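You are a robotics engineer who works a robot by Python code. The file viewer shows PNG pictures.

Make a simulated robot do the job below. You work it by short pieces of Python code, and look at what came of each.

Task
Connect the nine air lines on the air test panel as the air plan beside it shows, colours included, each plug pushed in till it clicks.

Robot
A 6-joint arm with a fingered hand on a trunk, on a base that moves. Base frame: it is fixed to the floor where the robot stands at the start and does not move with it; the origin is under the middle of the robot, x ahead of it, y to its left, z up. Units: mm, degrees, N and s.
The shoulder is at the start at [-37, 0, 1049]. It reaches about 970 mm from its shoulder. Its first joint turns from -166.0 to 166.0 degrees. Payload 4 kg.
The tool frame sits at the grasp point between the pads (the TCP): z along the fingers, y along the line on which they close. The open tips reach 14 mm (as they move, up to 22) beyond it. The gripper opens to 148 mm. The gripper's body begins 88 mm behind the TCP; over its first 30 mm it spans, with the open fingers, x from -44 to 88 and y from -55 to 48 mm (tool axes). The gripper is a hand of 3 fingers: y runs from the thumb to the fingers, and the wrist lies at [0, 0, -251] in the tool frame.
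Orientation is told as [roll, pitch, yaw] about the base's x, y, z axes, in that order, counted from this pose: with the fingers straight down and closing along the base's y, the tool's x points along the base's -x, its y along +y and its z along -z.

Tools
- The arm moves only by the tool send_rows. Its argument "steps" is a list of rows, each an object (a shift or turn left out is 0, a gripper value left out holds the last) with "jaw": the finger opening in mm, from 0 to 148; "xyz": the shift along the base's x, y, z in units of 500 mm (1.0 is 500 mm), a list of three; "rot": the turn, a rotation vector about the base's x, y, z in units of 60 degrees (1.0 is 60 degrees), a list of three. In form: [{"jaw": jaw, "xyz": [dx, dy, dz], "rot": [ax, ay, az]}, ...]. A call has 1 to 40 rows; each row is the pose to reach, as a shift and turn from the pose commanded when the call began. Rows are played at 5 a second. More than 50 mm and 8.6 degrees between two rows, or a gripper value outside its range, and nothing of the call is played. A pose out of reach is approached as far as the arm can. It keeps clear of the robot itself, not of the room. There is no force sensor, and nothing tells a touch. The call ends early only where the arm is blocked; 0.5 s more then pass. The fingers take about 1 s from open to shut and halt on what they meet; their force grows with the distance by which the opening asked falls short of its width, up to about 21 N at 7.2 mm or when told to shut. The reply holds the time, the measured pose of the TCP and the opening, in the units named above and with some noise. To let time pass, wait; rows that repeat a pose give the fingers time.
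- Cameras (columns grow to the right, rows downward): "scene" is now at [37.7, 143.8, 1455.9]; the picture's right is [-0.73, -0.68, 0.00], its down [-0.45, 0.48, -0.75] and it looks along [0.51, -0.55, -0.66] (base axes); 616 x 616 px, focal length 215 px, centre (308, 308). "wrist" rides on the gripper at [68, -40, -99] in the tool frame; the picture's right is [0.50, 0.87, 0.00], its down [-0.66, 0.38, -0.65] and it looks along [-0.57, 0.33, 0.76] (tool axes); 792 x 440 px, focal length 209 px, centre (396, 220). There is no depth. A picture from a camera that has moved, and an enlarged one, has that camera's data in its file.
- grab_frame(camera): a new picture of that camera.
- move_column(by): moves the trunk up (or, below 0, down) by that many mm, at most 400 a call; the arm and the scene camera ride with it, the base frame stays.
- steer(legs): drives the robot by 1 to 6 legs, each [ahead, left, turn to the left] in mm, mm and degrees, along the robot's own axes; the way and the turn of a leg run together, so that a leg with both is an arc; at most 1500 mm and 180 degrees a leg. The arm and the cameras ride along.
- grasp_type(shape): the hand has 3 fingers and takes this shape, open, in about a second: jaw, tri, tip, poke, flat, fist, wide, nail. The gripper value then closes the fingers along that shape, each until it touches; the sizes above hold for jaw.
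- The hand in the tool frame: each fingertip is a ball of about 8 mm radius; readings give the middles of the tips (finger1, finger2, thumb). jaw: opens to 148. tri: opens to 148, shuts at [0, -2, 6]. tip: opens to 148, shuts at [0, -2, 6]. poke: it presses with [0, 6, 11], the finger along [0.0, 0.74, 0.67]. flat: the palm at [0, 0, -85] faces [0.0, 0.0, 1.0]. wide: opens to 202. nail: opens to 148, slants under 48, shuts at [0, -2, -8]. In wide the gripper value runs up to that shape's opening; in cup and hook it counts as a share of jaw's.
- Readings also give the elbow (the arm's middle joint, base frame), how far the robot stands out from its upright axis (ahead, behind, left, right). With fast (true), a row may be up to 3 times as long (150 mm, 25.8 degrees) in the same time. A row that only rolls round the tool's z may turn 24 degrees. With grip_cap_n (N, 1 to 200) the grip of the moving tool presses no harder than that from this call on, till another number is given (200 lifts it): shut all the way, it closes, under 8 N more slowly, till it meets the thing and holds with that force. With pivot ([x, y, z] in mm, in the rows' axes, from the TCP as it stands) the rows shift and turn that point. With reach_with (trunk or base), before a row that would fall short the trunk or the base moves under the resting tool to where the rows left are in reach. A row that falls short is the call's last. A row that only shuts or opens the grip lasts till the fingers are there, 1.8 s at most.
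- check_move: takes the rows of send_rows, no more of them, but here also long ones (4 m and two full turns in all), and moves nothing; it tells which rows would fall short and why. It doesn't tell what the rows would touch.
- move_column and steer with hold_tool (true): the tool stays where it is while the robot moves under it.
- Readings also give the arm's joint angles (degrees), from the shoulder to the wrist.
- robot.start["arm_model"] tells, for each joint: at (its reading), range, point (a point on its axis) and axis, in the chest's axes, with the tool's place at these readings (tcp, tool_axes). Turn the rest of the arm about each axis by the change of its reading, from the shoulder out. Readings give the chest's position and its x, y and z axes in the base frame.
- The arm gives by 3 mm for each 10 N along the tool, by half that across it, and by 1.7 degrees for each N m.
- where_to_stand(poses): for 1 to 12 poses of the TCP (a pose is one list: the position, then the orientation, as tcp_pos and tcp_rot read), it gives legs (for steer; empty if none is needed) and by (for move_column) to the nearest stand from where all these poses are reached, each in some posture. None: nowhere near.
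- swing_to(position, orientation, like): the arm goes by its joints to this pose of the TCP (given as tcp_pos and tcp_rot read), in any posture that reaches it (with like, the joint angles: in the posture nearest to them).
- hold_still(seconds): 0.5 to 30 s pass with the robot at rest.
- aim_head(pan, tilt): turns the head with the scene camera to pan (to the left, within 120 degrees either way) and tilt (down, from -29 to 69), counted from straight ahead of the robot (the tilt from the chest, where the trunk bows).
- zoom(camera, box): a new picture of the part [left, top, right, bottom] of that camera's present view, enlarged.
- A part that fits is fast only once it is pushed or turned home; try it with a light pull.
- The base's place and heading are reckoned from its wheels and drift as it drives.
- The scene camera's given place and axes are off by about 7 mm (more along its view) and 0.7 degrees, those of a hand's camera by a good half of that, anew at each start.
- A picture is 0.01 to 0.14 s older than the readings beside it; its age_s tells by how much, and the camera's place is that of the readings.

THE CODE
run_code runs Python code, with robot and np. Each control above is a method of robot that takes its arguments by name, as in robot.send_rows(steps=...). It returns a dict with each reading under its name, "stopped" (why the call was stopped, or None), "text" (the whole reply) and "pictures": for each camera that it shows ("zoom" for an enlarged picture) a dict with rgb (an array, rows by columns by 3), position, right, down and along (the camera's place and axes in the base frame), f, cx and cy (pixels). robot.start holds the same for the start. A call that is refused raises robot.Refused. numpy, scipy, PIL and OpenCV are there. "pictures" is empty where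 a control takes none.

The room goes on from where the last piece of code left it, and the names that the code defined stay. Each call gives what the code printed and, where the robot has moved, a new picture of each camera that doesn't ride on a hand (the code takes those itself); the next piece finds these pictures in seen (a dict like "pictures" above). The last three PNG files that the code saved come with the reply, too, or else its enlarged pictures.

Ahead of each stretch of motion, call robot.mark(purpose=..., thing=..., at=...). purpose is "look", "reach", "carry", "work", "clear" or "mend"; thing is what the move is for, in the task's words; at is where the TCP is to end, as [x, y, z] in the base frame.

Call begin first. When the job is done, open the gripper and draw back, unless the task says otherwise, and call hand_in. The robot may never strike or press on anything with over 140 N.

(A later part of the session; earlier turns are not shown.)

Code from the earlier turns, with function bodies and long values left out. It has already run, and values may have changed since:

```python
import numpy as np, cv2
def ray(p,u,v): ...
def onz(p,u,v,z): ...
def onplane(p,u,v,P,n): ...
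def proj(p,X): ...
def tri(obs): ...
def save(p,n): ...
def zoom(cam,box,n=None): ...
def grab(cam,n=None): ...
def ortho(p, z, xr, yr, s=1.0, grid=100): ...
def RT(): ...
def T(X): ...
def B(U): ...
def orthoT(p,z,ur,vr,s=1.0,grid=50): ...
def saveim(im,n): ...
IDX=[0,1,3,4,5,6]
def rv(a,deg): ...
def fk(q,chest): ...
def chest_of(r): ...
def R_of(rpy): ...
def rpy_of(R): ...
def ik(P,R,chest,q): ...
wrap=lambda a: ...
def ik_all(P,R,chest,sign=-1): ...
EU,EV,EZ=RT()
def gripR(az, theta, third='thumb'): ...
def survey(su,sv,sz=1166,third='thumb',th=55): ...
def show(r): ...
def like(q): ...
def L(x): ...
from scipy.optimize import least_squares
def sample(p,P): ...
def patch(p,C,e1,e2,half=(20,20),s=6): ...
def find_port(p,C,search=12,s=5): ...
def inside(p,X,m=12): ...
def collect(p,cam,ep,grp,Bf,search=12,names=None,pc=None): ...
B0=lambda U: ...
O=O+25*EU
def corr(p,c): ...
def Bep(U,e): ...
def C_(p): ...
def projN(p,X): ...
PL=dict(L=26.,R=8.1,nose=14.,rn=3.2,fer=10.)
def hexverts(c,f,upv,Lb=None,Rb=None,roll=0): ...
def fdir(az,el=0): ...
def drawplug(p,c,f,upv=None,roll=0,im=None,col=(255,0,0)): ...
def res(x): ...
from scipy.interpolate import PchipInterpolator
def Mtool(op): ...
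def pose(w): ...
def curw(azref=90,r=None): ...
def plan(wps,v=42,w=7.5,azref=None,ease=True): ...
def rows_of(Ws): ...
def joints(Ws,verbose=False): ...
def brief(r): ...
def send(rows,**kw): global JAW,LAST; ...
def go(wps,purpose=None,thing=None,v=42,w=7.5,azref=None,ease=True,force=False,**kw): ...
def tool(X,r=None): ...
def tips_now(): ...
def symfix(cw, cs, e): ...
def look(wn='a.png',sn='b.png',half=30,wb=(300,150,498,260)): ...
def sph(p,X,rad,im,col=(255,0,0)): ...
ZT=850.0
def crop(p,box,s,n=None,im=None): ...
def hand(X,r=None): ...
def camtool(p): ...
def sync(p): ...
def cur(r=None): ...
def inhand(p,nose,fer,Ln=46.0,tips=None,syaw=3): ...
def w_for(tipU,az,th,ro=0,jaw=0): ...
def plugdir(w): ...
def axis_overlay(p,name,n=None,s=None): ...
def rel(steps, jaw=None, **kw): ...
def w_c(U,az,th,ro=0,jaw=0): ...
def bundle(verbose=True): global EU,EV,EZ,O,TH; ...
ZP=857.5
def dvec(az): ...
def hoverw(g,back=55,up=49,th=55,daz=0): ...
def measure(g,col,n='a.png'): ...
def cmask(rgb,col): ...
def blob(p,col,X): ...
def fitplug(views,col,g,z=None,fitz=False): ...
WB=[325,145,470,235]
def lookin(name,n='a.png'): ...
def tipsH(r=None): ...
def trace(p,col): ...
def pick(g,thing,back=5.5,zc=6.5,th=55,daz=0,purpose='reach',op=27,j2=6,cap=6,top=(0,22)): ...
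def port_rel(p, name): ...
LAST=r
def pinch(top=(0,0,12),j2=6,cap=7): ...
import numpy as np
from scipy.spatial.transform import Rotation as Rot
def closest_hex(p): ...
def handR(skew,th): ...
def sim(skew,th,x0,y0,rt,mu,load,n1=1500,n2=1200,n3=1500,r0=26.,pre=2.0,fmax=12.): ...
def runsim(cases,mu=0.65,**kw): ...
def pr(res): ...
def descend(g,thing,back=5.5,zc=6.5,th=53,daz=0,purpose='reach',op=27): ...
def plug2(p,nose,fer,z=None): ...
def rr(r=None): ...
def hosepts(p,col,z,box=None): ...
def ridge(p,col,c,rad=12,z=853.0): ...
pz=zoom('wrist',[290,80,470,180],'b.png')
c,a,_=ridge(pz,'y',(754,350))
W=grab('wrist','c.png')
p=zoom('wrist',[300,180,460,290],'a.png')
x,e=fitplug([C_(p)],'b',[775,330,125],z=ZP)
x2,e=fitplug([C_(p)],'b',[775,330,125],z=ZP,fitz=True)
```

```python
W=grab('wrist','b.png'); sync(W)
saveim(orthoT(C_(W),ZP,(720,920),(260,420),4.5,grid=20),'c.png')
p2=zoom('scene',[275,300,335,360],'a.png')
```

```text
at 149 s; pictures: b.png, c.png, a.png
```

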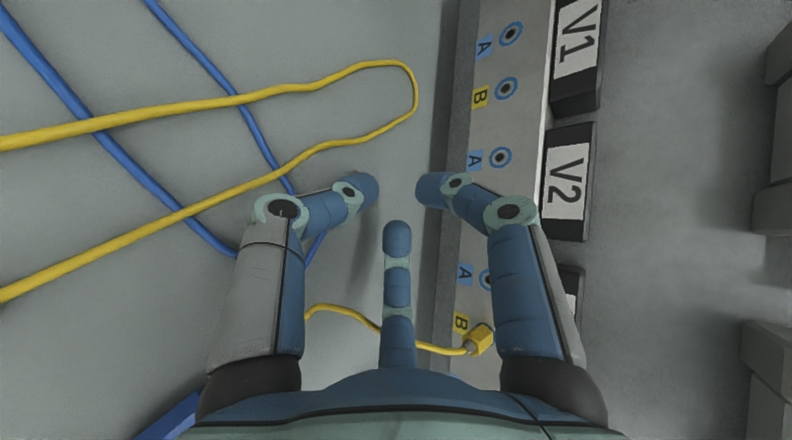

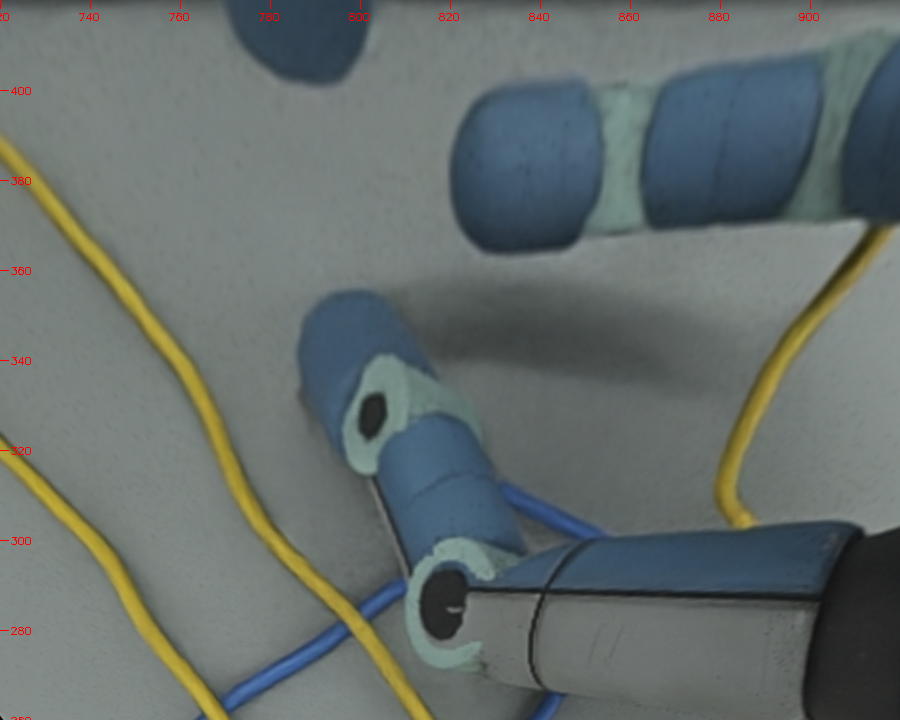

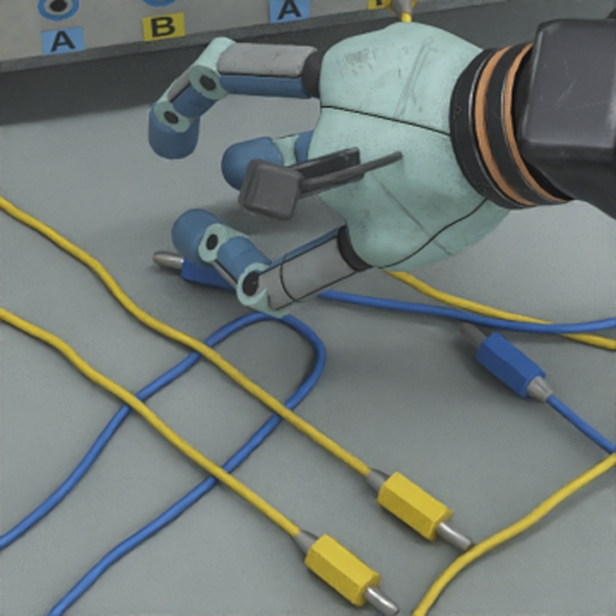

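```python
LAST.pop('est',None)
for th in (30,20,10):
    Ws=plan([[842,306,940,155,th,0,27],[816,319,860,155,th,0,27]]); Q,bad=joints(Ws); print(th,bad,Q[-1].round(0),np.abs(np.diff(Q,axis=0)).max(0).round(0))
print(robot.start['text'][:3000])
```

```text
30 False [  21.   47.   96. -120.  -34.  123.] [ 2.  4.  2. 13.  4. 11.]
20 False [  17.   47.   92. -142.  -32.  147.] [ 2.  4.  3. 15.  5. 13.]
10 True [  13.   48.   87. -163.  -36.  169.] [ 3.  4.  3. 16.  6. 15.]
t: 0.0
tcp_pos: [93.5, -332.1, 1235.2]
tcp_rot: [0.0, -0.1, 0.0]
opening: 148.1
shape: jaw
fingertips: [[71.3, 41.1, 5.5], [-71.3, 40.5, 6.3], [0.1, -81.9, 6.2]]
joint angles: [81.5, -6.2, 0.0, 89.5, 10.2, 95.0, -170.5]
elbow: [31.4, 0.8, 1418.2]
trunk travel left (down, up): [-200.0, 117.0]
robot x, y, heading: [-2.8, -3.3, 0.2]
stands out: [260.0, 309.0, 360.0, 424.0]
chest position: [-66.3, 0.8, 1053.6]
chest axes: [[0.9839, 0.0, -0.1789], [0.0, 1.0, 0.0], [0.1789, 0.0, 0.9839]]
head pan, tilt: [-47.1, 41.2]
at 149 s; pictures: none, as the robot has not moved
```

```python
r=go([[838,308,930,155,28,0,27]],'mend','blue plug for V3 A')
r=robot.grasp_type(shape='nail'); LAST=r; JAW=148; brief(r)
for j in (48,36,27,20,14,8,0):
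    c=robot.check_move(steps=[{'xyz':[0,0,0],'jaw':j}]); print(j,[v for k,v in c.items() if k.startswith('fingertips')])
```

```text
stop None t 150.6 w [836.8 308.1 929.8 154.8  28.2   0.4] op 26.0 tips [[17.9, 11.5, 5.7], [-18.5, 11.8, 6.0], [0.5, -22.6, 5.4]] q [23, 38, 0, 98, -131, -38, 133]
stop None t 151.5 w [836.8 308.1 929.5 154.9  28.2   0.4] op 141.3 tips [[69.5, 39.9, 7.9], [-69.0, 40.0, 6.9], [-0.5, -80.5, 7.1]] q [23, 38, 0, 98, -131, -38, 133]
48 [[[529.0, -505.0, 971.0], [501.0, -630.0, 914.0], [403.0, -530.0, 914.0]]]
36 [[[529.0, -505.0, 971.0], [501.0, -630.0, 914.0], [403.0, -530.0, 914.0]]]
27 [[[529.0, -505.0, 971.0], [501.0, -630.0, 914.0], [403.0, -530.0, 914.0]]]
20 [[[529.0, -505.0, 971.0], [501.0, -630.0, 914.0], [403.0, -530.0, 914.0]]]
14 [[[529.0, -505.0, 971.0], [501.0, -630.0, 914.0], [403.0, -530.0, 914.0]]]
8 [[[529.0, -505.0, 971.0], [501.0, -630.0, 914.0], [403.0, -530.0, 914.0]]]
0 [[[529.0, -505.0, 971.0], [501.0, -630.0, 914.0], [403.0, -530.0, 914.0]]]
at 152 s; pictures: scene
```

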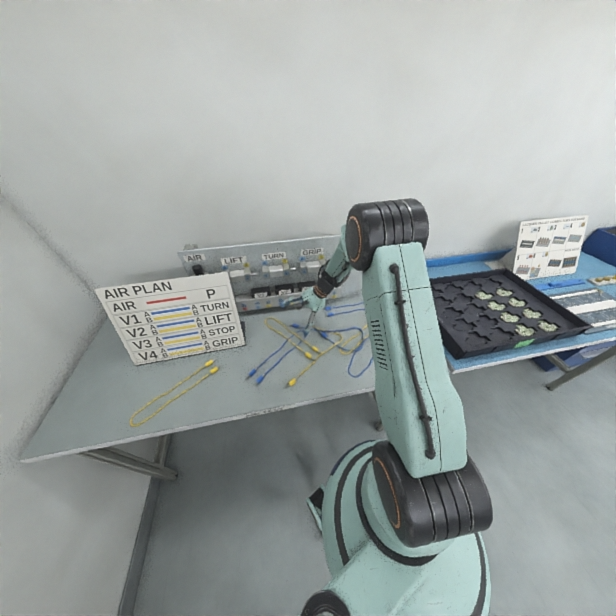

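```python
g,p=measure([811,321,155],'b','c.png'); Wn=grab('wrist')
LAST.pop('est',None)
m=g[:2]-8*dvec(g[2])
r=go([[*(m-10*dvec(g[2])),895,g[2],28,0,24]],'reach','blue plug for V3 A',v=20); r=send([dict(jaw=24)]); print(rr())
W=grab('wrist','b.png'); p=zoom('wrist',[290,150,500,267],'a.png')
```

```text
plug [811.9 321.3 152.7 857.5] 0.14
stop None t 153.3 w [828.9 313.2 895.9 152.9  27.8  -0. ] op 52.1 tips [[24.7, 15.4, -7.2], [-25.3, 14.3, -7.3], [-0.4, -40.1, 0.6]] q [21, 42, 0, 98, -126, -34, 131]
stop None t 154.1 w [829.  313.2 895.9 152.9  27.8  -0. ] op 26.0 tips [[16.3, 10.6, -9.3], [-15.8, 10.0, -8.9], [-0.2, -20.7, -9.6]] q [21, 42, 0, 98, -126, -34, 131]
('r', array([19.4, 18.7, 20.7]), 'z', array([-9.3, -8.9, -9.6]), 'op', 26.0)
at 154 s; pictures: scene, c.png, b.png, a.png
```

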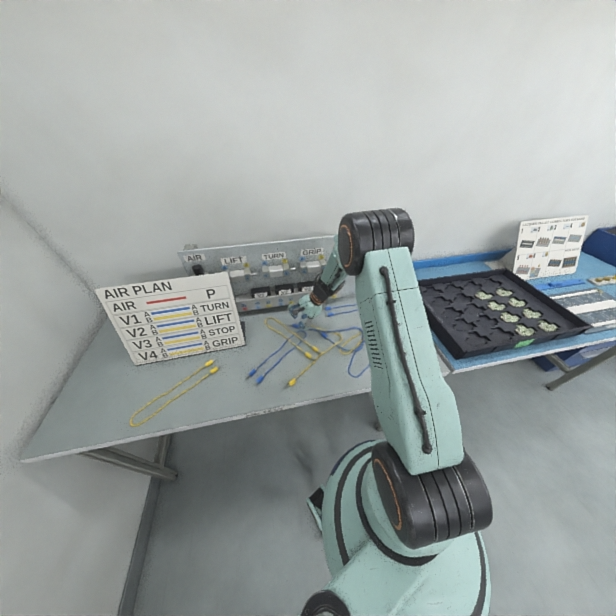

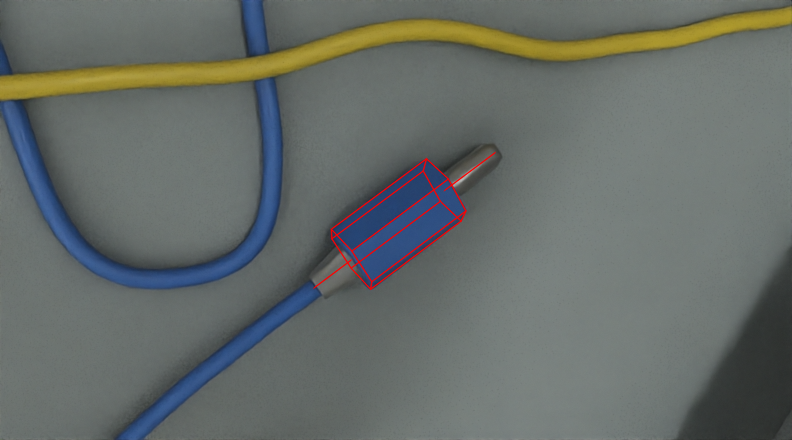

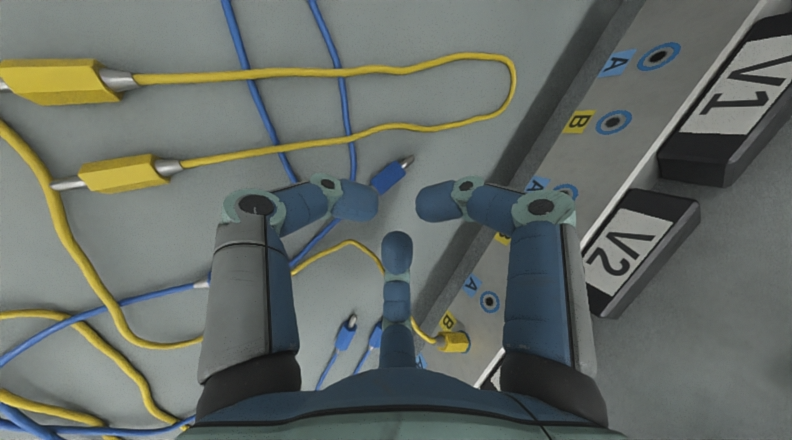

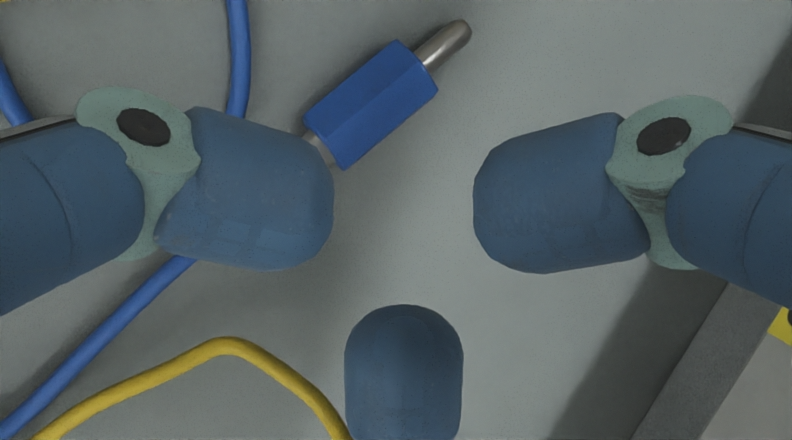

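```python
def toW(P,R,azref=90,jaw=0):
    return np.r_[curw(azref,{'est':(P,R)}),jaw]
def Rplug(az,pitch=0,roll=0):
    f=fdir(az); l=np.cross(EZ,f); R=np.array([f,l,EZ]).T
    return rv(l,-pitch)@rv(f,roll)@R
ZTIP=5.8
def poseJ(U,az,pitch=0,roll=0,phi=36.6,c=(-5,3.7,1.5),lean=0):
    Rp=Rplug(az,pitch,roll); R0=Rplug(0).T@gripR(phi,0,'f1')
    R=Rp@rv([0,1,0],-lean)@R0
    return B(U)+Rp@np.array(c,float)-R@np.array([0,0,ZTIP]),R
def wJ(U,az,jaw,**k): return toW(*poseJ(U,az,**k),az+k.get('phi',36.6),jaw)
def q_now(): return np.array(LAST['joint angles'])[IDX]
def wristpath(P1,R1,qw_mid,sign,n,lift=0,q1=None):
    # wrist joints go smoothly through given values while the fingertip centre runs on a straight (or arched) line
    ch=chest_of(LAST); q0=q_now(); P0,R0=cur(); 
    if q1 is None: q1=ik_all(P1,R1,ch,sign)
    K=np.array([q0[3:]]+list(qw_mid)+[q1[3:]],float)
    t=np.r_[0,np.cumsum(np.abs(np.diff(K,axis=0)*[0.6,1,0.5]).max(1))]; f=PchipInterpolator(t/t[-1],K)
    s=np.arange(1,n+1)/n; s=0.6*s+0.4*(0.5-0.5*np.cos(np.pi*s)); out=[]; q=q0.copy()
    e0=P0-fk(q0,ch)[0]
    for x in s:
        Pt=P0+(P1-P0)*x+EZ*lift*np.sin(np.pi*x); qw=f(x)
        q=np.r_[least_squares(lambda a:fk(np.r_[a,qw],ch)[0]-Pt,q[:3]).x,qw]
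        out.append((Pt,fk(q,ch)[1],q.copy()))
    return out
ch=chest_of(LAST)
P1,R1=poseJ([g[0],g[1],ZP+45],g[2]); print(ik_all(P1,R1,ch,1).round(0), q_now())
path=wristpath(P1,R1,[],1,14,lift=15)
Rp=cur()[1]
for P,R,q in path:
    print(toW(P,R,150).round(0),q.round(0),round(np.degrees(Rot.from_matrix(R@Rp.T).magnitude()),1)); Rp=R
```

```text
[ 10.  45.  83.   1.  47. -30.] [  21.4   42.    98.4 -126.2  -33.6  131. ]
[829. 314. 898. 153.  29.  -4.   0.] [  21.   40.  102. -120.  -30.  123.] 4.0
[828. 315. 901. 154.  28.  -9.   0.] [  20.   39.  105. -113.  -25.  114.] 4.8
[828. 315. 905. 155.  27. -14.   0.] [  18.   37.  108. -104.  -20.  103.] 5.7
[828. 316. 909. 158.  23. -20.   0.] [ 16.  36. 110. -95. -14.  91.] 6.6
[828. 317. 912. 161.  18. -24.   0.] [ 14.  35. 112. -84.  -7.  78.] 7.2
[828. 317. 915. 167.  11. -27.   0.] [ 11.  34. 112. -74.  -0.  65.] 7.4
[828. 317. 917. 172.   3. -28.   0.] [  8.  35. 110. -62.   7.  50.] 7.2
[827. 317. 918. 177.  -4. -26.   0.] [  6.  35. 107. -51.  14.  36.] 6.7
[827. 317. 917. 181.  -8. -22.   0.] [  5.  37. 103. -40.  21.  23.] 6.0
[826. 317. 915. 183. -10. -17.   0.] [  5.  38.  98. -30.  27.  10.] 5.6
[825. 317. 913. 185. -10. -11.   0.] [  6.  40.  94. -21.  33.  -2.] 5.6
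[824. 317. 910. 186.  -7.  -7.   0.] [  7.  42.  89. -12.  39. -13.] 5.6
[823. 317. 907. 188.  -4.  -3.   0.] [  9.  44.  86.  -5.  43. -22.] 5.5
[822. 317. 904. 189.  -0.  -0.   0.] [ 10.  45.  83.   1.  47. -30.] 5.1
at 154 s; pictures: none, as the robot has not moved
```

```python
def rowsPR(path,jaws):
    P0,R0=cur(); jaws=np.broadcast_to(jaws,len(path))
    return [dict(jaw=float(j),xyz=[float(a) for a in (x[0]-P0)/500],rot=[float(a) for a in np.degrees(Rot.from_matrix(x[1]@R0.T).as_rotvec())/60]) for x,j in zip(path,jaws)]
P1,R1=poseJ([g[0],g[1],ZP+65],g[2])
path=wristpath(P1,R1,[],1,14,lift=8); rows=rowsPR(path,24)
c=robot.check_move(steps=rows); print(c['text'][:800])
```

```text
would fall short: row 7 (row 7: the arm can't take that pose from this posture; short by 2.0 mm and 6.0 degrees; another posture of the arm reaches the last pose; with reach_with the robot looks for a place from which the rows are in reach)
fingertips at the last pose, as now bent (base frame): [[492.0, -522.0, 938.0], [503.0, -554.0, 938.0], [469.0, -548.0, 938.0]]
at 154 s; pictures: scene
```

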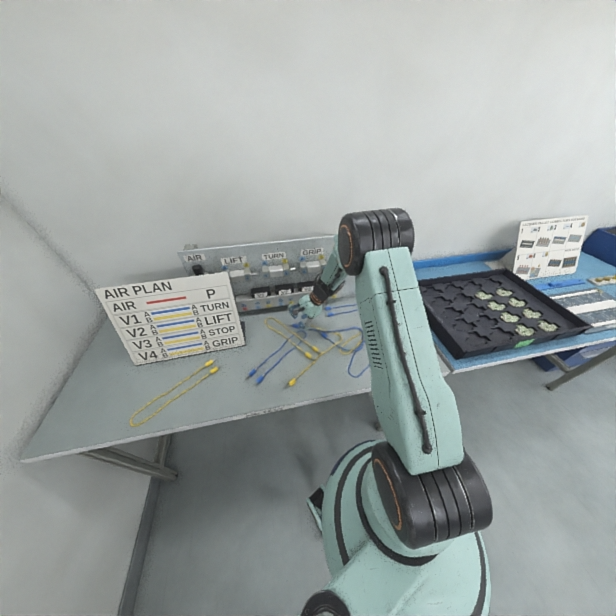

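```python
def mk(qws,P1,lift=8):
    ch=chest_of(LAST); q=q_now(); P0=cur()[0]; out=[]; n=len(qws)
    for i,qw in enumerate(qws):
        x=(i+1)/n; Pt=P0+(P1-P0)*x+EZ*lift*np.sin(np.pi*x)
        q=np.r_[least_squares(lambda a:fk(np.r_[a,qw],ch)[0]-Pt,q[:3]).x,qw]; out.append((Pt,fk(q,ch)[1],q.copy()))
    return out
q0=q_now()[3:]; q1=ik_all(P1,R1,ch,1)[3:]
for j4 in (-74,-40,0):
  for d in (2,3.5):
    j6=np.interp(j4,[q0[0],q1[0]],[q0[2],q1[2]])
    a=np.array([j4,-d,j6]); b=np.array([j4,d,j6])
    qws=list(np.linspace(q0,a,12)[1:])+list(np.linspace(b,q1,12))
    path=mk(qws,P1)
    try:
        c=robot.check_move(steps=rowsPR(path,24)); print(j4,d,c['text'][:130])
    except Exception as e: print(j4,d,e)
```

```text
-74 2 every row is in reach
fingertips at the last pose, as now bent (base frame): [[492.0, -522.0, 938.0], [503.0, -554.0, 938.0], [469
-74 3.5 would fall short: row 12 (row 12: the arm can't take that pose from this posture; short by 1.0 mm and 3.0 degrees; another posture
-40 2 every row is in reach
fingertips at the last pose, as now bent (base frame): [[492.0, -522.0, 938.0], [503.0, -554.0, 938.0], [469
-40 3.5 every row is in reach
fingertips at the last pose, as now bent (base frame): [[492.0, -522.0, 938.0], [503.0, -554.0, 938.0], [469
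0 2 every row is in reach
fingertips at the last pose, as now bent (base frame): [[492.0, -522.0, 938.0], [503.0, -554.0, 938.0], [469
0 3.5 every row is in reach
fingertips at the last pose, as now bent (base frame): [[492.0, -522.0, 938.0], [503.0, -554.0, 938.0], [469
at 154 s; pictures: scene
```

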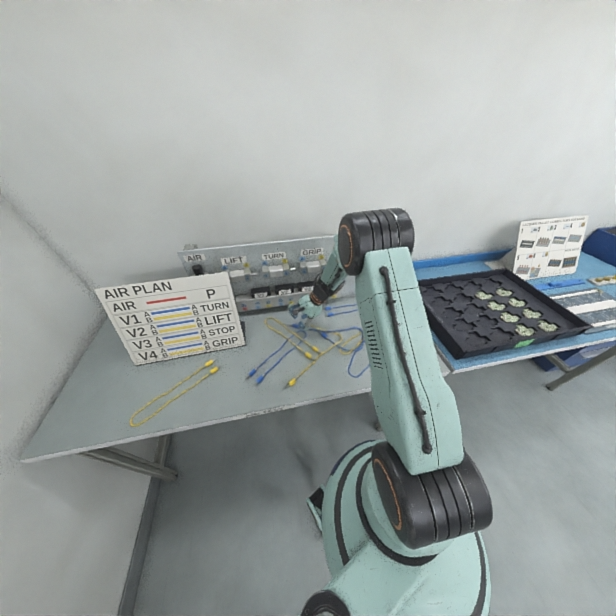

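```python
def crosspath(P1,R1,j4c=None,d=3.0,via=None,w=7.0,v=40,q0=None,P0=None,j6c=None):
    # through the straight wrist: J4 rests while J5 changes sign; the TCP follows P0 -> via -> P1
    ch=chest_of(LAST); q0=q_now() if q0 is None else q0; P0=cur()[0] if P0 is None else P0
    q1=ik_all(P1,R1,ch,-np.sign(q0[4])); sg=np.sign(q1[4])
    fr=abs(q0[4])/(abs(q0[4])+abs(q1[4]))
    if j4c is None: j4c=q0[3]+(q1[3]-q0[3])*fr
    s46=(q0[3]+q0[5])*(1-fr)+(q1[3]+q1[5])*fr
    x=np.linspace(0,1,121); j5=q0[4]+(q1[4]-q0[4])*x
    j4=np.where(x<fr,j4c+(q0[3]-j4c)*(np.abs(fr-x)/fr)**1.6,j4c+(q1[3]-j4c)*(np.abs(x-fr)/(1-fr))**1.6)
    j6=(q0[3]+q0[5])*(1-x)+(q1[3]+q1[5])*x-j4
    K=np.array([P0]+list(via or [])+[P1]); t=np.r_[0,np.cumsum(np.linalg.norm(np.diff(K,axis=0),axis=1)+1e-3)]; Pp=PchipInterpolator(t/t[-1],K)(x)
    q=q0.copy(); Q=[];RR=[]
    for i in range(len(x)):
        qw=[j4[i],j5[i],j6[i]]; q=np.r_[least_squares(lambda a:fk(np.r_[a,qw],ch)[0]-Pp[i],q[:3]).x,qw]; Q.append(q); RR.append(fk(q,ch)[1])
    Q=np.array(Q); ds=[max(np.linalg.norm(Pp[i+1]-Pp[i])/v,np.degrees(Rot.from_matrix(RR[i+1]@RR[i].T).magnitude())/w,np.abs(Q[i+1]-Q[i]).max()/14) for i in range(len(x)-1)]
    s=np.r_[0,np.cumsum(ds)]; dx=d/abs(q1[4]-q0[4]); sa,sb=np.interp([fr-dx,fr+dx],x,s)
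    if sb-sa>1.1: m_=(sa+sb)/2; sa,sb=m_-.55,m_+.55
    n1=int(np.ceil(sa+0.4)); n2=int(np.ceil(s[-1]-sb+0.6))
    a=np.r_[0.6,np.ones(n1-1)]; b=np.r_[np.ones(n2-1),0.4]
    ss=np.r_[np.cumsum(a)/a.sum()*sa,sb,sb+np.cumsum(b)/b.sum()*(s[-1]-sb)]; xs=np.interp(ss,s,x)
    from scipy.spatial.transform import Slerp
    Rs=Slerp(x,Rot.from_matrix(RR))(np.clip(xs,0,1)).as_matrix()
    out=[(np.array([np.interp(u,x,Pp[:,k]) for k in range(3)]),R,np.array([np.interp(u,x,Q[:,k]) for k in range(6)])) for u,R in zip(xs,Rs)]
    out[-1]=(P1,R1,q1); return out
def okrows(rows):
    try: return robot.check_move(steps=rows)['text'].startswith('every row')
    except Exception as e: print(e); return False
def findcross(P1,R1,jaws=None,**k):
    q0=q_now(); q1=ik_all(P1,R1,chest_of(LAST),-np.sign(q0[4])); fr=abs(q0[4])/(abs(q0[4])+abs(q1[4])); j0=q0[3]+(q1[3]-q0[3])*fr
    for j in (j0,j0*0.6,j0*0.3,0):
        for d in (2.8,2):
            path=crosspath(P1,R1,j,d,**k); rows=rowsPR(path,JAW if jaws is None else np.interp(np.linspace(0,1,len(path)),np.linspace(0,1,len(jaws)),jaws))
            if okrows(rows): print('cross at J4',round(j),'d',d,'rows',len(rows)); return path,rows
    raise RuntimeError('no crossing')
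path,rows=findcross(P1,R1,via=[(cur()[0]+P1)/2+[0,0,8]])
for P,R,q in path: print(toW(P,R,150).round(0),q.round(0))
robot.mark(purpose='mend',thing='blue plug for V3 A',at=L(P1))
r=send(rows)
if not r['stopped']:
    r=robot.grasp_type(shape='jaw'); LAST=r; JAW=148; brief(r)
W=grab('wrist','a.png')
```

```text
cross at J4 -74 d 2.8 rows 16
[829. 314. 897. 153.  29.  -3.   0.] [  21.   41.  101. -120.  -31.  123.]
[829. 314. 899. 153.  30.  -8.   0.] [  21.   39.  105. -109.  -26.  110.]
[830. 315. 901. 154.  28. -14.   0.] [ 19.  38. 109. -98. -20.  97.]
[830. 316. 904. 156.  25. -19.   0.] [ 17.  36. 111. -88. -15.  85.]
[830. 316. 907. 160.  19. -23.   0.] [ 14.  36. 112. -80.  -9.  75.]
[831. 317. 909. 164.  13. -26.   0.] [ 12.  35. 112. -75.  -3.  68.]
[831. 317. 912. 169.   7. -28.   0.] [ 10.  35. 111. -74.   3.  64.]
[830. 317. 915. 174.   0. -28.   0.] [  7.  35. 110. -69.   9.  57.]
[830. 317. 917. 179.  -7. -27.   0.] [  5.  36. 108. -62.  16.  47.]
[830. 317. 920. 182. -12. -24.   0.] [  3.  37. 104. -53.  23.  35.]
[829. 317. 922. 185. -15. -19.   0.] [  3.  38. 100. -42.  29.  22.]
[828. 317. 923. 186. -15. -14.   0.] [  3.  39.  95. -32.  34.   9.]
[826. 317. 924. 186. -12.  -8.   0.] [  5.  41.  90. -21.  40.  -4.]
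[825. 317. 924. 187.  -8.  -4.   0.] [  7.  42.  87. -11.  44. -16.]
[823. 317. 924. 189.  -2.  -1.   0.] [  9.  43.  84.  -2.  48. -26.]
[822. 317. 924. 189.  -0.  -0.   0.] [ 10.  43.  83.   1.  49. -30.]
stop None t 158.1 w [821.6 317.3 922.7 189.2   0.   -0.2] op 23.6 tips [[17.0, 8.7, -7.3], [-16.9, 9.7, -8.2], [0.1, -18.9, -8.8]] q [10, 43, 0, 83, 1, 48, -30]
stop None t 159.0 w [821.6 317.3 922.7 189.2   0.   -0.2] op 142.1 tips [[69.7, 39.8, 6.2], [-69.9, 39.5, 7.1], [-0.1, -78.4, 6.9]] q [10, 43, 0, 83, 1, 48, -30]
at 159 s; pictures: scene, a.png
```

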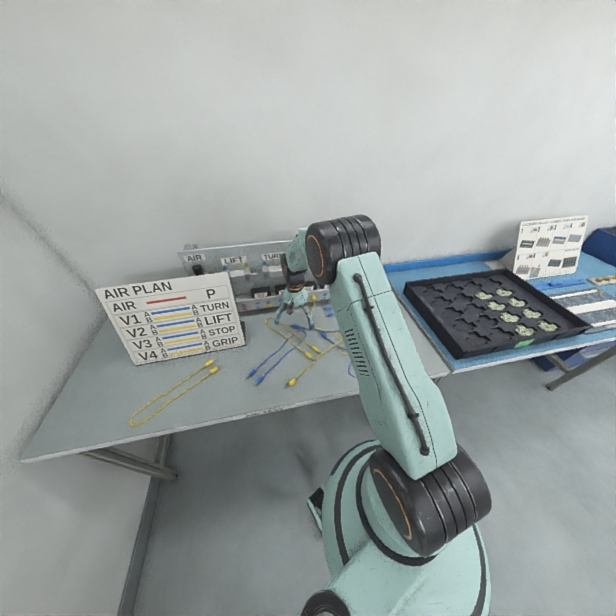

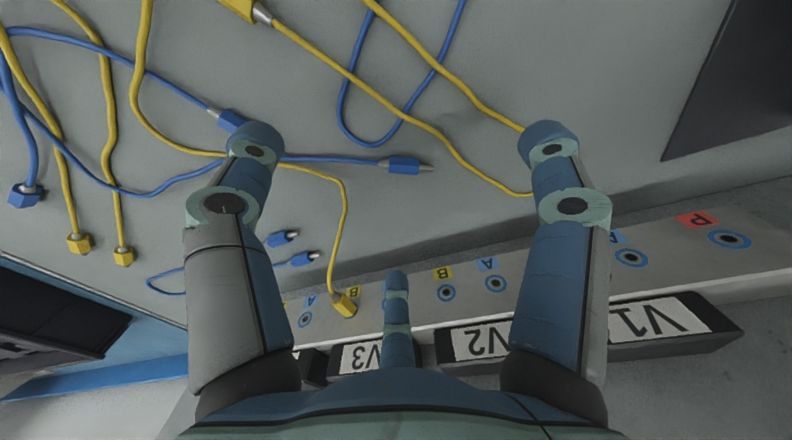

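```python
g,p=measure([811.9,321.3,152.7],'b','c.png')
def ortho_tips(p,pts,ur,vr,s=5,z=852.7,n='a.png',rad=8.5):
    im=orthoT(C_(p),z,ur,vr,s,grid=20)
    for (u,v),col in pts: cv2.circle(im,(int((u-ur[0])*s),int((vr[1]-v)*s)),int(rad*s),col,1,cv2.LINE_AA)
    saveim(im,n)
def tipsJ(g,op,phi=36.6,c=(-5,3.7)):
    f=dvec(g[2]); l=dvec(g[2]+90); C=np.array(g[:2])+f*c[0]+l*c[1]
    return [C+(8+op/2)*dvec(g[2]+phi+120*k) for k in range(3)]
pts=[(t,(255,0,0)) for t in tipsJ(g,30)]+[(t,(255,255,255)) for t in tipsJ(g,21)]
ortho_tips(p,pts,(760,880),(270,370),6)
```

```text
plug [810.5 322.6 152.9 857.5] 0.13
at 159 s; pictures: c.png, a.png
```

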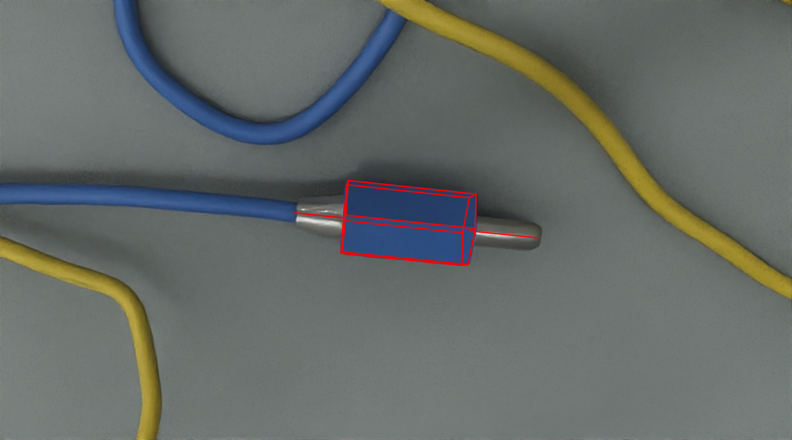

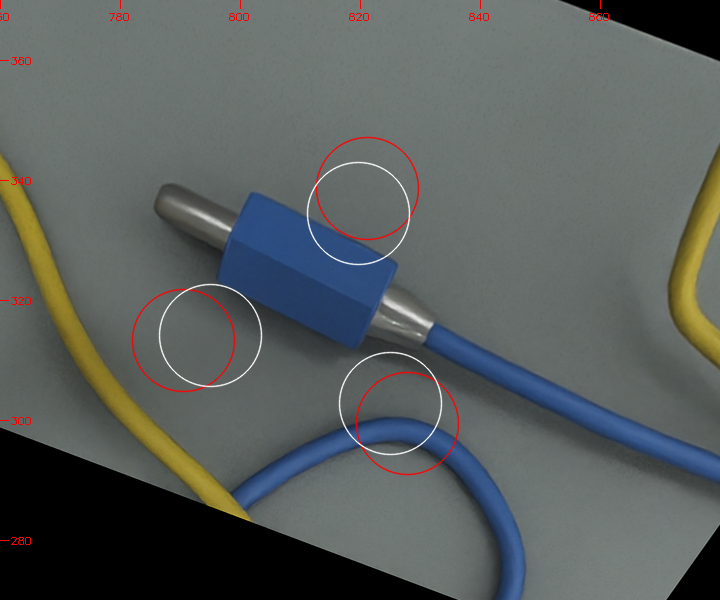

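```python
LAST.pop('est',None)
U=[g[0],g[1],ZP]; a=g[2]
r=go([wJ(U,a,60,c=(-5,1,40)),wJ(U,a,37,c=(-5,0,18)),wJ(U,a,36,c=(-5,-1.3,6.3))],'reach','blue plug for STOP A',v=16,azref=189)
r=go([wJ(U,a,25,c=(-5,-1.5,6.3))],azref=189)
r=go([wJ(U,a,25,c=(-5,-1.5,0.8))],azref=189,v=3); print(rr())
def tipsT(r=None):
    r=r or LAST; P,R=np.array(r['tcp_pos'],float),R_of(r['tcp_rot']); return np.array([T(P+R@np.array(t)) for t in r['fingertips']])
print(tipsT())
WB3=[315,150,480,250]
p=zoom('wrist',WB3,'a.png'); W=grab('wrist','b.png')
x,e=fitplug([C_(p)],'b',g[:3],z=ZP); print(x,e)
```

```text
stop None t 160.9 w [824.2 322.1 864.4 189.8  -0.3  -0.1] op 47.1 tips [[24.4, 13.9, 5.6], [-24.9, 14.9, 5.6], [-1.2, -33.2, 6.3]] q [10, 50, 0, 81, 1, 44, -31]
stop None t 161.7 w [822.7 324.2 864.5 189.3   0.1   0.3] op 29.4 tips [[13.7, 7.0, 3.8], [-13.2, 7.6, 4.3], [0.2, -20.8, 3.8]] q [10, 50, 0, 80, 2, 45, -30]
stop None t 163.1 w [824.4 320.7 859.3 189.8  -0.1  -0.2] op 24.9 tips [[17.1, 10.0, 6.1], [-16.9, 10.4, 6.2], [-0.3, -20.3, 6.2]] q [10, 50, 0, 81, 1, 43, -31]
('r', array([19.8, 19.8, 20.3]), 'z', array([6.1, 6.2, 6.2]), 'op', 24.9)
[[797.2 316.1 858.8]
 [823.  338.2 858.8]
 [829.9 304.  858.7]]
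[817.  325.9 154.2 857.5] 0.41
at 163 s; pictures: scene, a.png, b.png
```

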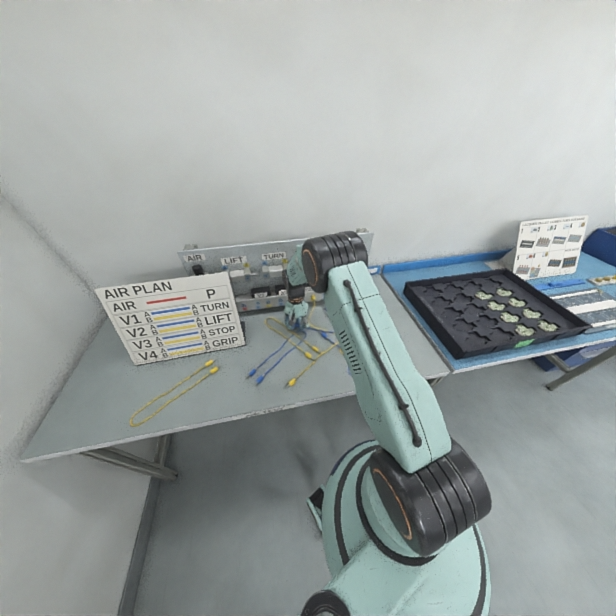

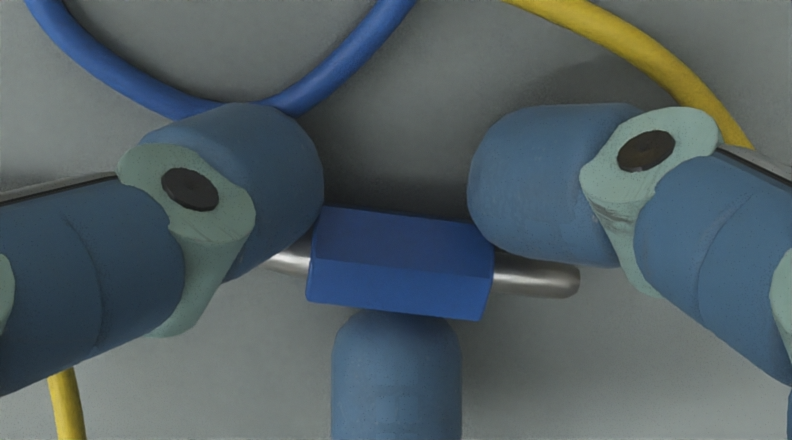

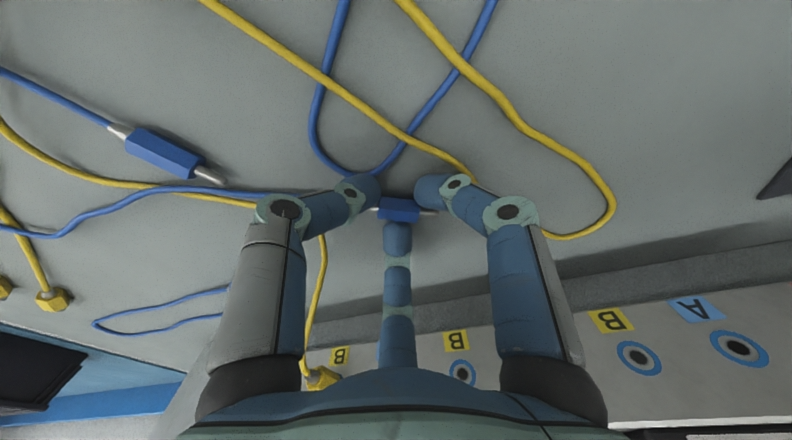

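```python
f=fdir(154); d=-3.5*f+np.array([0,0,-1.2])+0.8*fdir(154-90)
robot.mark(purpose='reach',thing='blue plug for STOP A',at=L(cur()[0]+d))
X=lambda d:[float(x) for x in np.array(d)/500]
r=send([dict(jaw=25,xyz=X(d*[1,1,0])),dict(jaw=25,xyz=X(d))]); print(rr()); print(tipsT())
r=send([dict(jaw=5),dict(jaw=5)],grip_cap_n=8); print(rr()); print(tipsT())
pJ1=zoom('wrist',WB3,'a.png')
```

```text
stop None t 163.9 w [826.8 320.2 859.3 189.8  -0.1  -0.2] op 25.8 tips [[17.1, 10.0, 6.1], [-18.1, 9.4, 6.2], [-0.3, -20.3, 6.2]] q [11, 50, 0, 82, 1, 43, -31]
('r', array([19.8, 20.4, 20.3]), 'z', array([6.1, 6.2, 6.2]), 'op', 25.8)
[[799.5 315.6 858.8]
 [826.9 337.7 858.8]
 [832.3 303.4 858.7]]
stop None t 164.8 w [827.7 320.9 859.1 189.8  -0.2  -0.5] op 16.4 tips [[11.1, 4.0, 4.2], [-13.3, 8.9, 6.2], [0.5, -15.4, 5.2]] q [11, 50, 0, 82, 1, 43, -31]
('r', array([11.8, 16. , 15.4]), 'z', array([4.2, 6.2, 5.2]), 'op', 16.4)
[[808.9 315.5 860.4]
 [824.5 334.9 858.6]
 [829.5 307.4 859.4]]
at 165 s; pictures: scene, a.png
```

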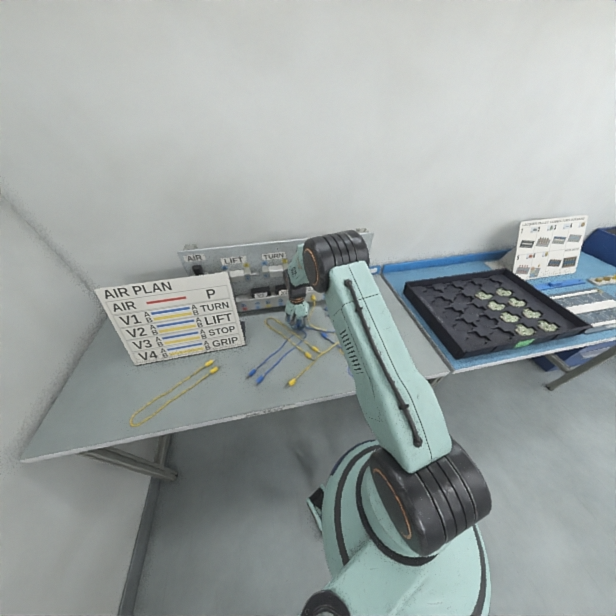

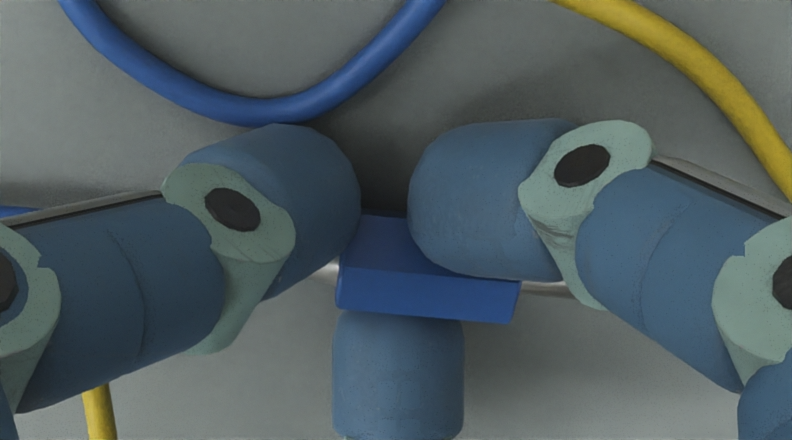

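```python
robot.mark(purpose='carry',thing='blue plug for STOP A',at=L(cur()[0]+[0,0,25]))
r=send([dict(jaw=5,xyz=X([0,0,z])) for z in (1,3,7,13,20,25)]); print(rr()); print(tipsT())
pJ2=zoom('wrist',WB3,'a.png'); W=grab('wrist','b.png')
```

```text
stop None t 166.4 w [826.7 320.2 881.5 189.8  -0.2  -0.3] op 15.1 tips [[10.3, 3.2, 3.6], [-13.7, 7.4, 5.4], [0.3, -12.3, 4.3]] q [11, 48, 0, 82, 1, 45, -31]
('r', array([10.8, 15.6, 12.3]), 'z', array([3.6, 5.4, 4.3]), 'op', 15.1)
[[809.  314.7 883.5]
 [824.7 333.3 881.8]
 [826.6 309.2 882.8]]
at 166 s; pictures: scene, a.png, b.png
```

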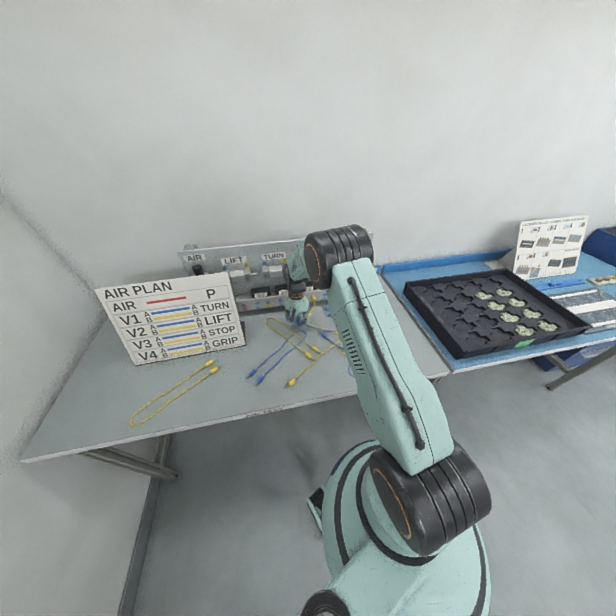

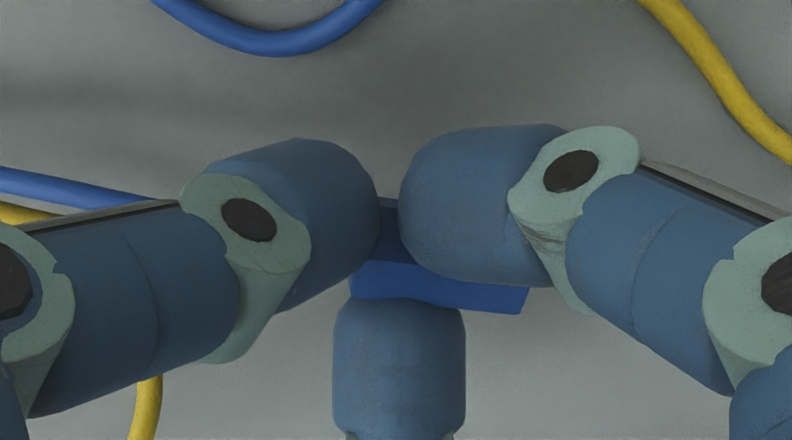

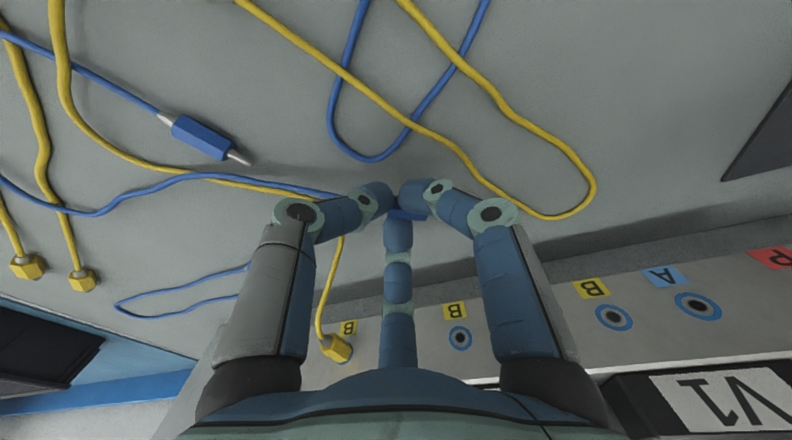

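```python
def drawtips(p,r=None,rad=8,im=None):
    r=r or LAST; q=camtool(p); im=p['rgb'].copy() if im is None else im
    for t in r['fingertips']:
        c=proj(q,t); z=(np.array(t)-q['position'])@q['along']; cv2.circle(im,tuple(np.round(c).astype(int).tolist()),int(q['f']*rad/z),(255,0,0),1,cv2.LINE_AA); cv2.circle(im,tuple(np.round(c).astype(int).tolist()),2,(255,0,0),-1)
    return im
saveim(drawtips(pJ2),'a.png')
S=grab('scene'); c=proj(C_(S),B([815,322,880])); print(c)
p2=zoom('scene',[c[0]-25,c[1]-25,c[0]+25,c[1]+25],'b.png')
```

```text
[296.6 322.7]
at 166 s; pictures: a.png, b.png
```

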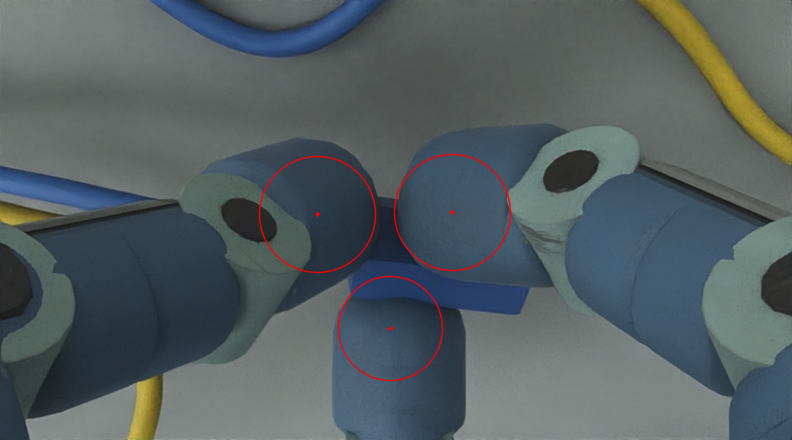

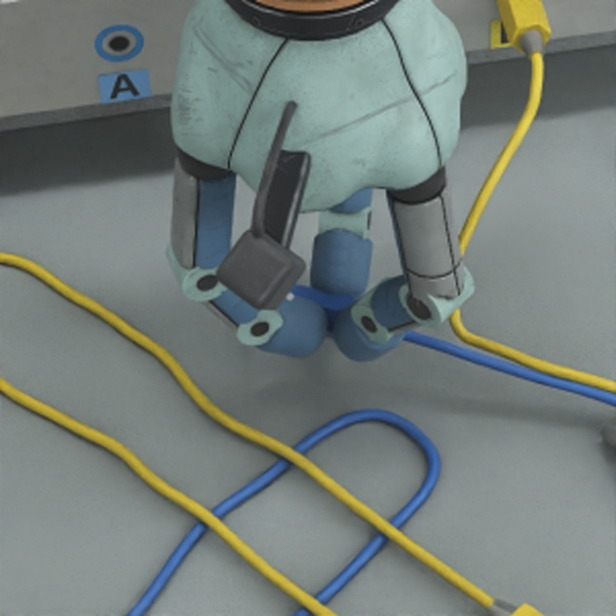

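```python
def fingerpt(p,px,fa,off):
    # point seen at px that lies in the plane 'off' mm beside the finger's mid-plane (finger azimuth fa in the tool frame)
    q=camtool(p); o,d=ray(q,*px); e=np.array([np.cos(np.radians(fa)),np.sin(np.radians(fa)),0]); n=np.array([-e[1],e[0],0])
    n*=np.sign(o@n); t=(off-o@n)/(d@n); X=o+d*t; return round(X@e,1),round(X[2],1)
for off in (8,10):
    print('distal',fingerpt(pJ2,(248,219),270,off),fingerpt(pJ2,(570,171),30,off),'knuckle',fingerpt(W,(300,212),270,off+1.5),fingerpt(W,(490,214),30,off+1.5))
crop(pJ2,(330,180,560,340),4,'a.png')
crop(W,(270,170,520,260),3,'b.png')
pz=zoom('wrist',[360,170,450,235],'c.png')
```

```text
distal (np.float64(23.7), np.float64(-14.5)) (np.float64(28.2), np.float64(-7.9)) knuckle (np.float64(46.5), np.float64(-40.2)) (np.float64(44.4), np.float64(-40.0))
distal (np.float64(24.3), np.float64(-17.4)) (np.float64(28.5), np.float64(-10.9)) knuckle (np.float64(46.3), np.float64(-42.3)) (np.float64(44.2), np.float64(-42.0))
at 166 s; pictures: a.png, b.png, c.png
```

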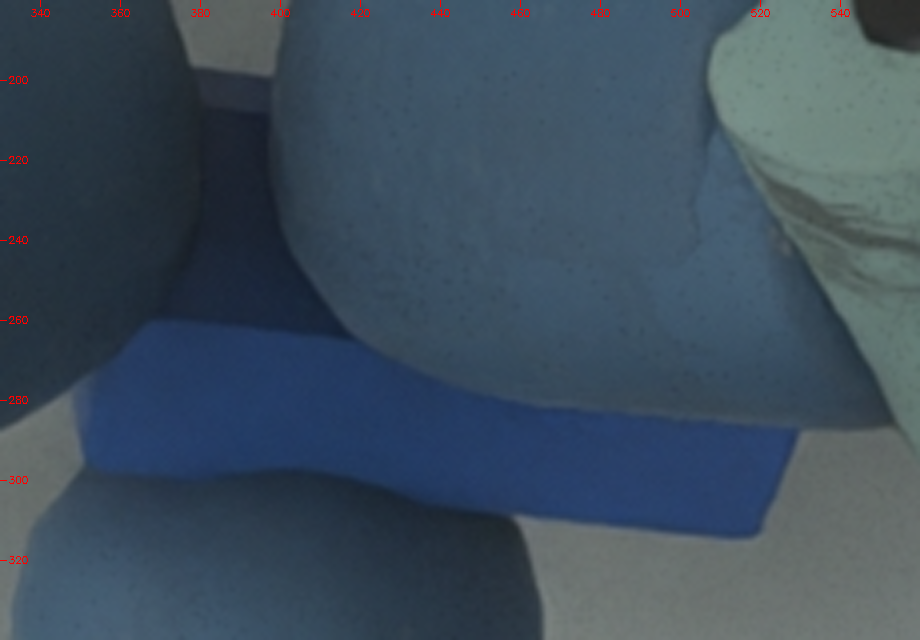

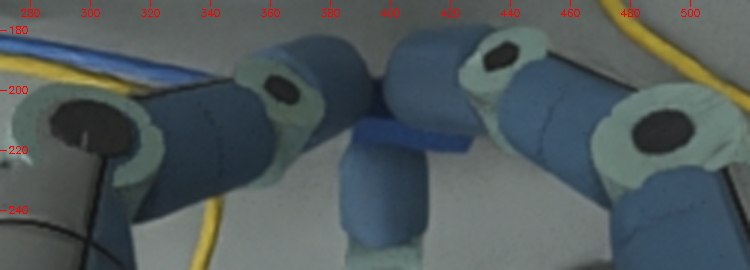

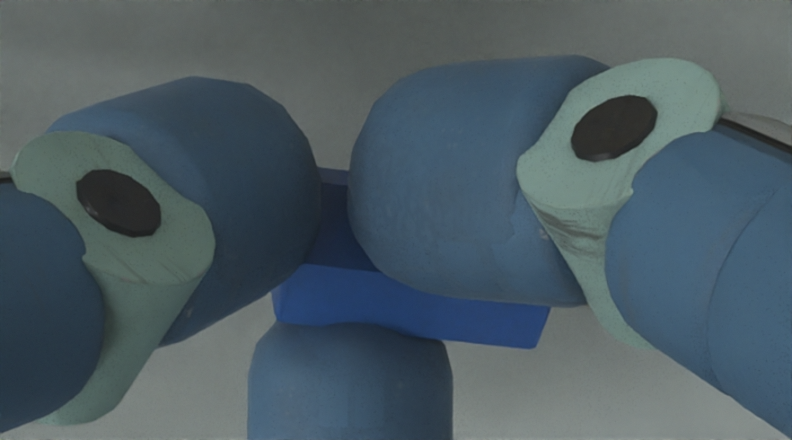

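```python
print(PL)
RJ0=Rplug(0).T@gripR(36.6,0,'f1')      # tool axes in the nominal plug frame
def hexJ(x):
    # x: centre (3) in the nominal J frame (origin: tip centre), yaw, pitch, roll -> vertices in tool axes
    Rp=Rot.from_euler('ZYX',[x[3],-x[4],x[5]],degrees=True).as_matrix()
    k=np.radians(np.arange(6)*60); ring=np.c_[np.zeros(6),7.8*np.cos(k),7.8*np.sin(k)]
    V=np.r_[ring+[12.5,0,0],ring-[12.5,0,0],[[28.5,0,0],[-22.5,0,0]]]
    return (V@Rp.T+x[:3])@RJ0+[0,0,ZTIP]
q=camtool(pJ2)
def dline(a,b,p): d=(b-a)/np.linalg.norm(b-a); return (p[0]-a[0])*d[1]-(p[1]-a[1])*d[0]
E=[[(378,196),(398,198)],[(380,206),(397,208)],[(368,260),(416,264.5)],[(462,308.5),(519,314)]]
for k0 in (-1,0):
  def res(x):
    V=projN(q,hexJ(x)); r=[]
    for j,e in enumerate(E):
        k=(k0+j)%6; r+=[dline(V[k],V[6+k],p) for p in e]
    k=(k0+3)%6; r+=list(V[k]-(519,314))+[dline(V[k],V[(k-1)%6],(529,288))]+list((V[6+k]-(352,297))*0.5)
    return np.r_[r,x[4]/6,x[3]/10]
  s=least_squares(res,[7,-3,-3,0,0,0]); print(k0,s.x,round(s.cost,1))
  if k0==-1 or s.cost<best.cost: best=s
tJ=(np.array(LAST['fingertips'])-[0,0,ZTIP])@RJ0.T; Rp=Rot.from_euler('ZYX',[best.x[3],-best.x[4],0],degrees=True).as_matrix()
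print('tips in the plug frame',(tJ-best.x[:3])@Rp)
im=pJ2['rgb'].copy(); V=projN(q,hexJ(best.x)); ln=lambda a,b:cv2.line(im,tuple(np.round(a).astype(int).tolist()),tuple(np.round(b).astype(int).tolist()),(255,0,0),1,cv2.LINE_AA)
for i in range(6): ln(V[i],V[(i+1)%6]); ln(V[6+i],V[6+(i+1)%6]); ln(V[i],V[6+i])
ln(V[12],V[13]); saveim(im,'a.png')
```

```text
{'L': 25.0, 'R': 7.8, 'nose': 14.0, 'rn': 3.2, 'fer': 10.0}
-1 [ 7.1 -2.6 -2.4 -2.6 -1.9  7. ] 1.0
0 [  7.1  -2.6  -2.4  -2.6  -1.9 -53. ] 1.0
tips in the plug frame [[ -0.7  10.8   4.6]
 [ -5.3 -13.2   2.7]
 [-18.7   6.9   3.3]]
at 166 s; pictures: a.png
```

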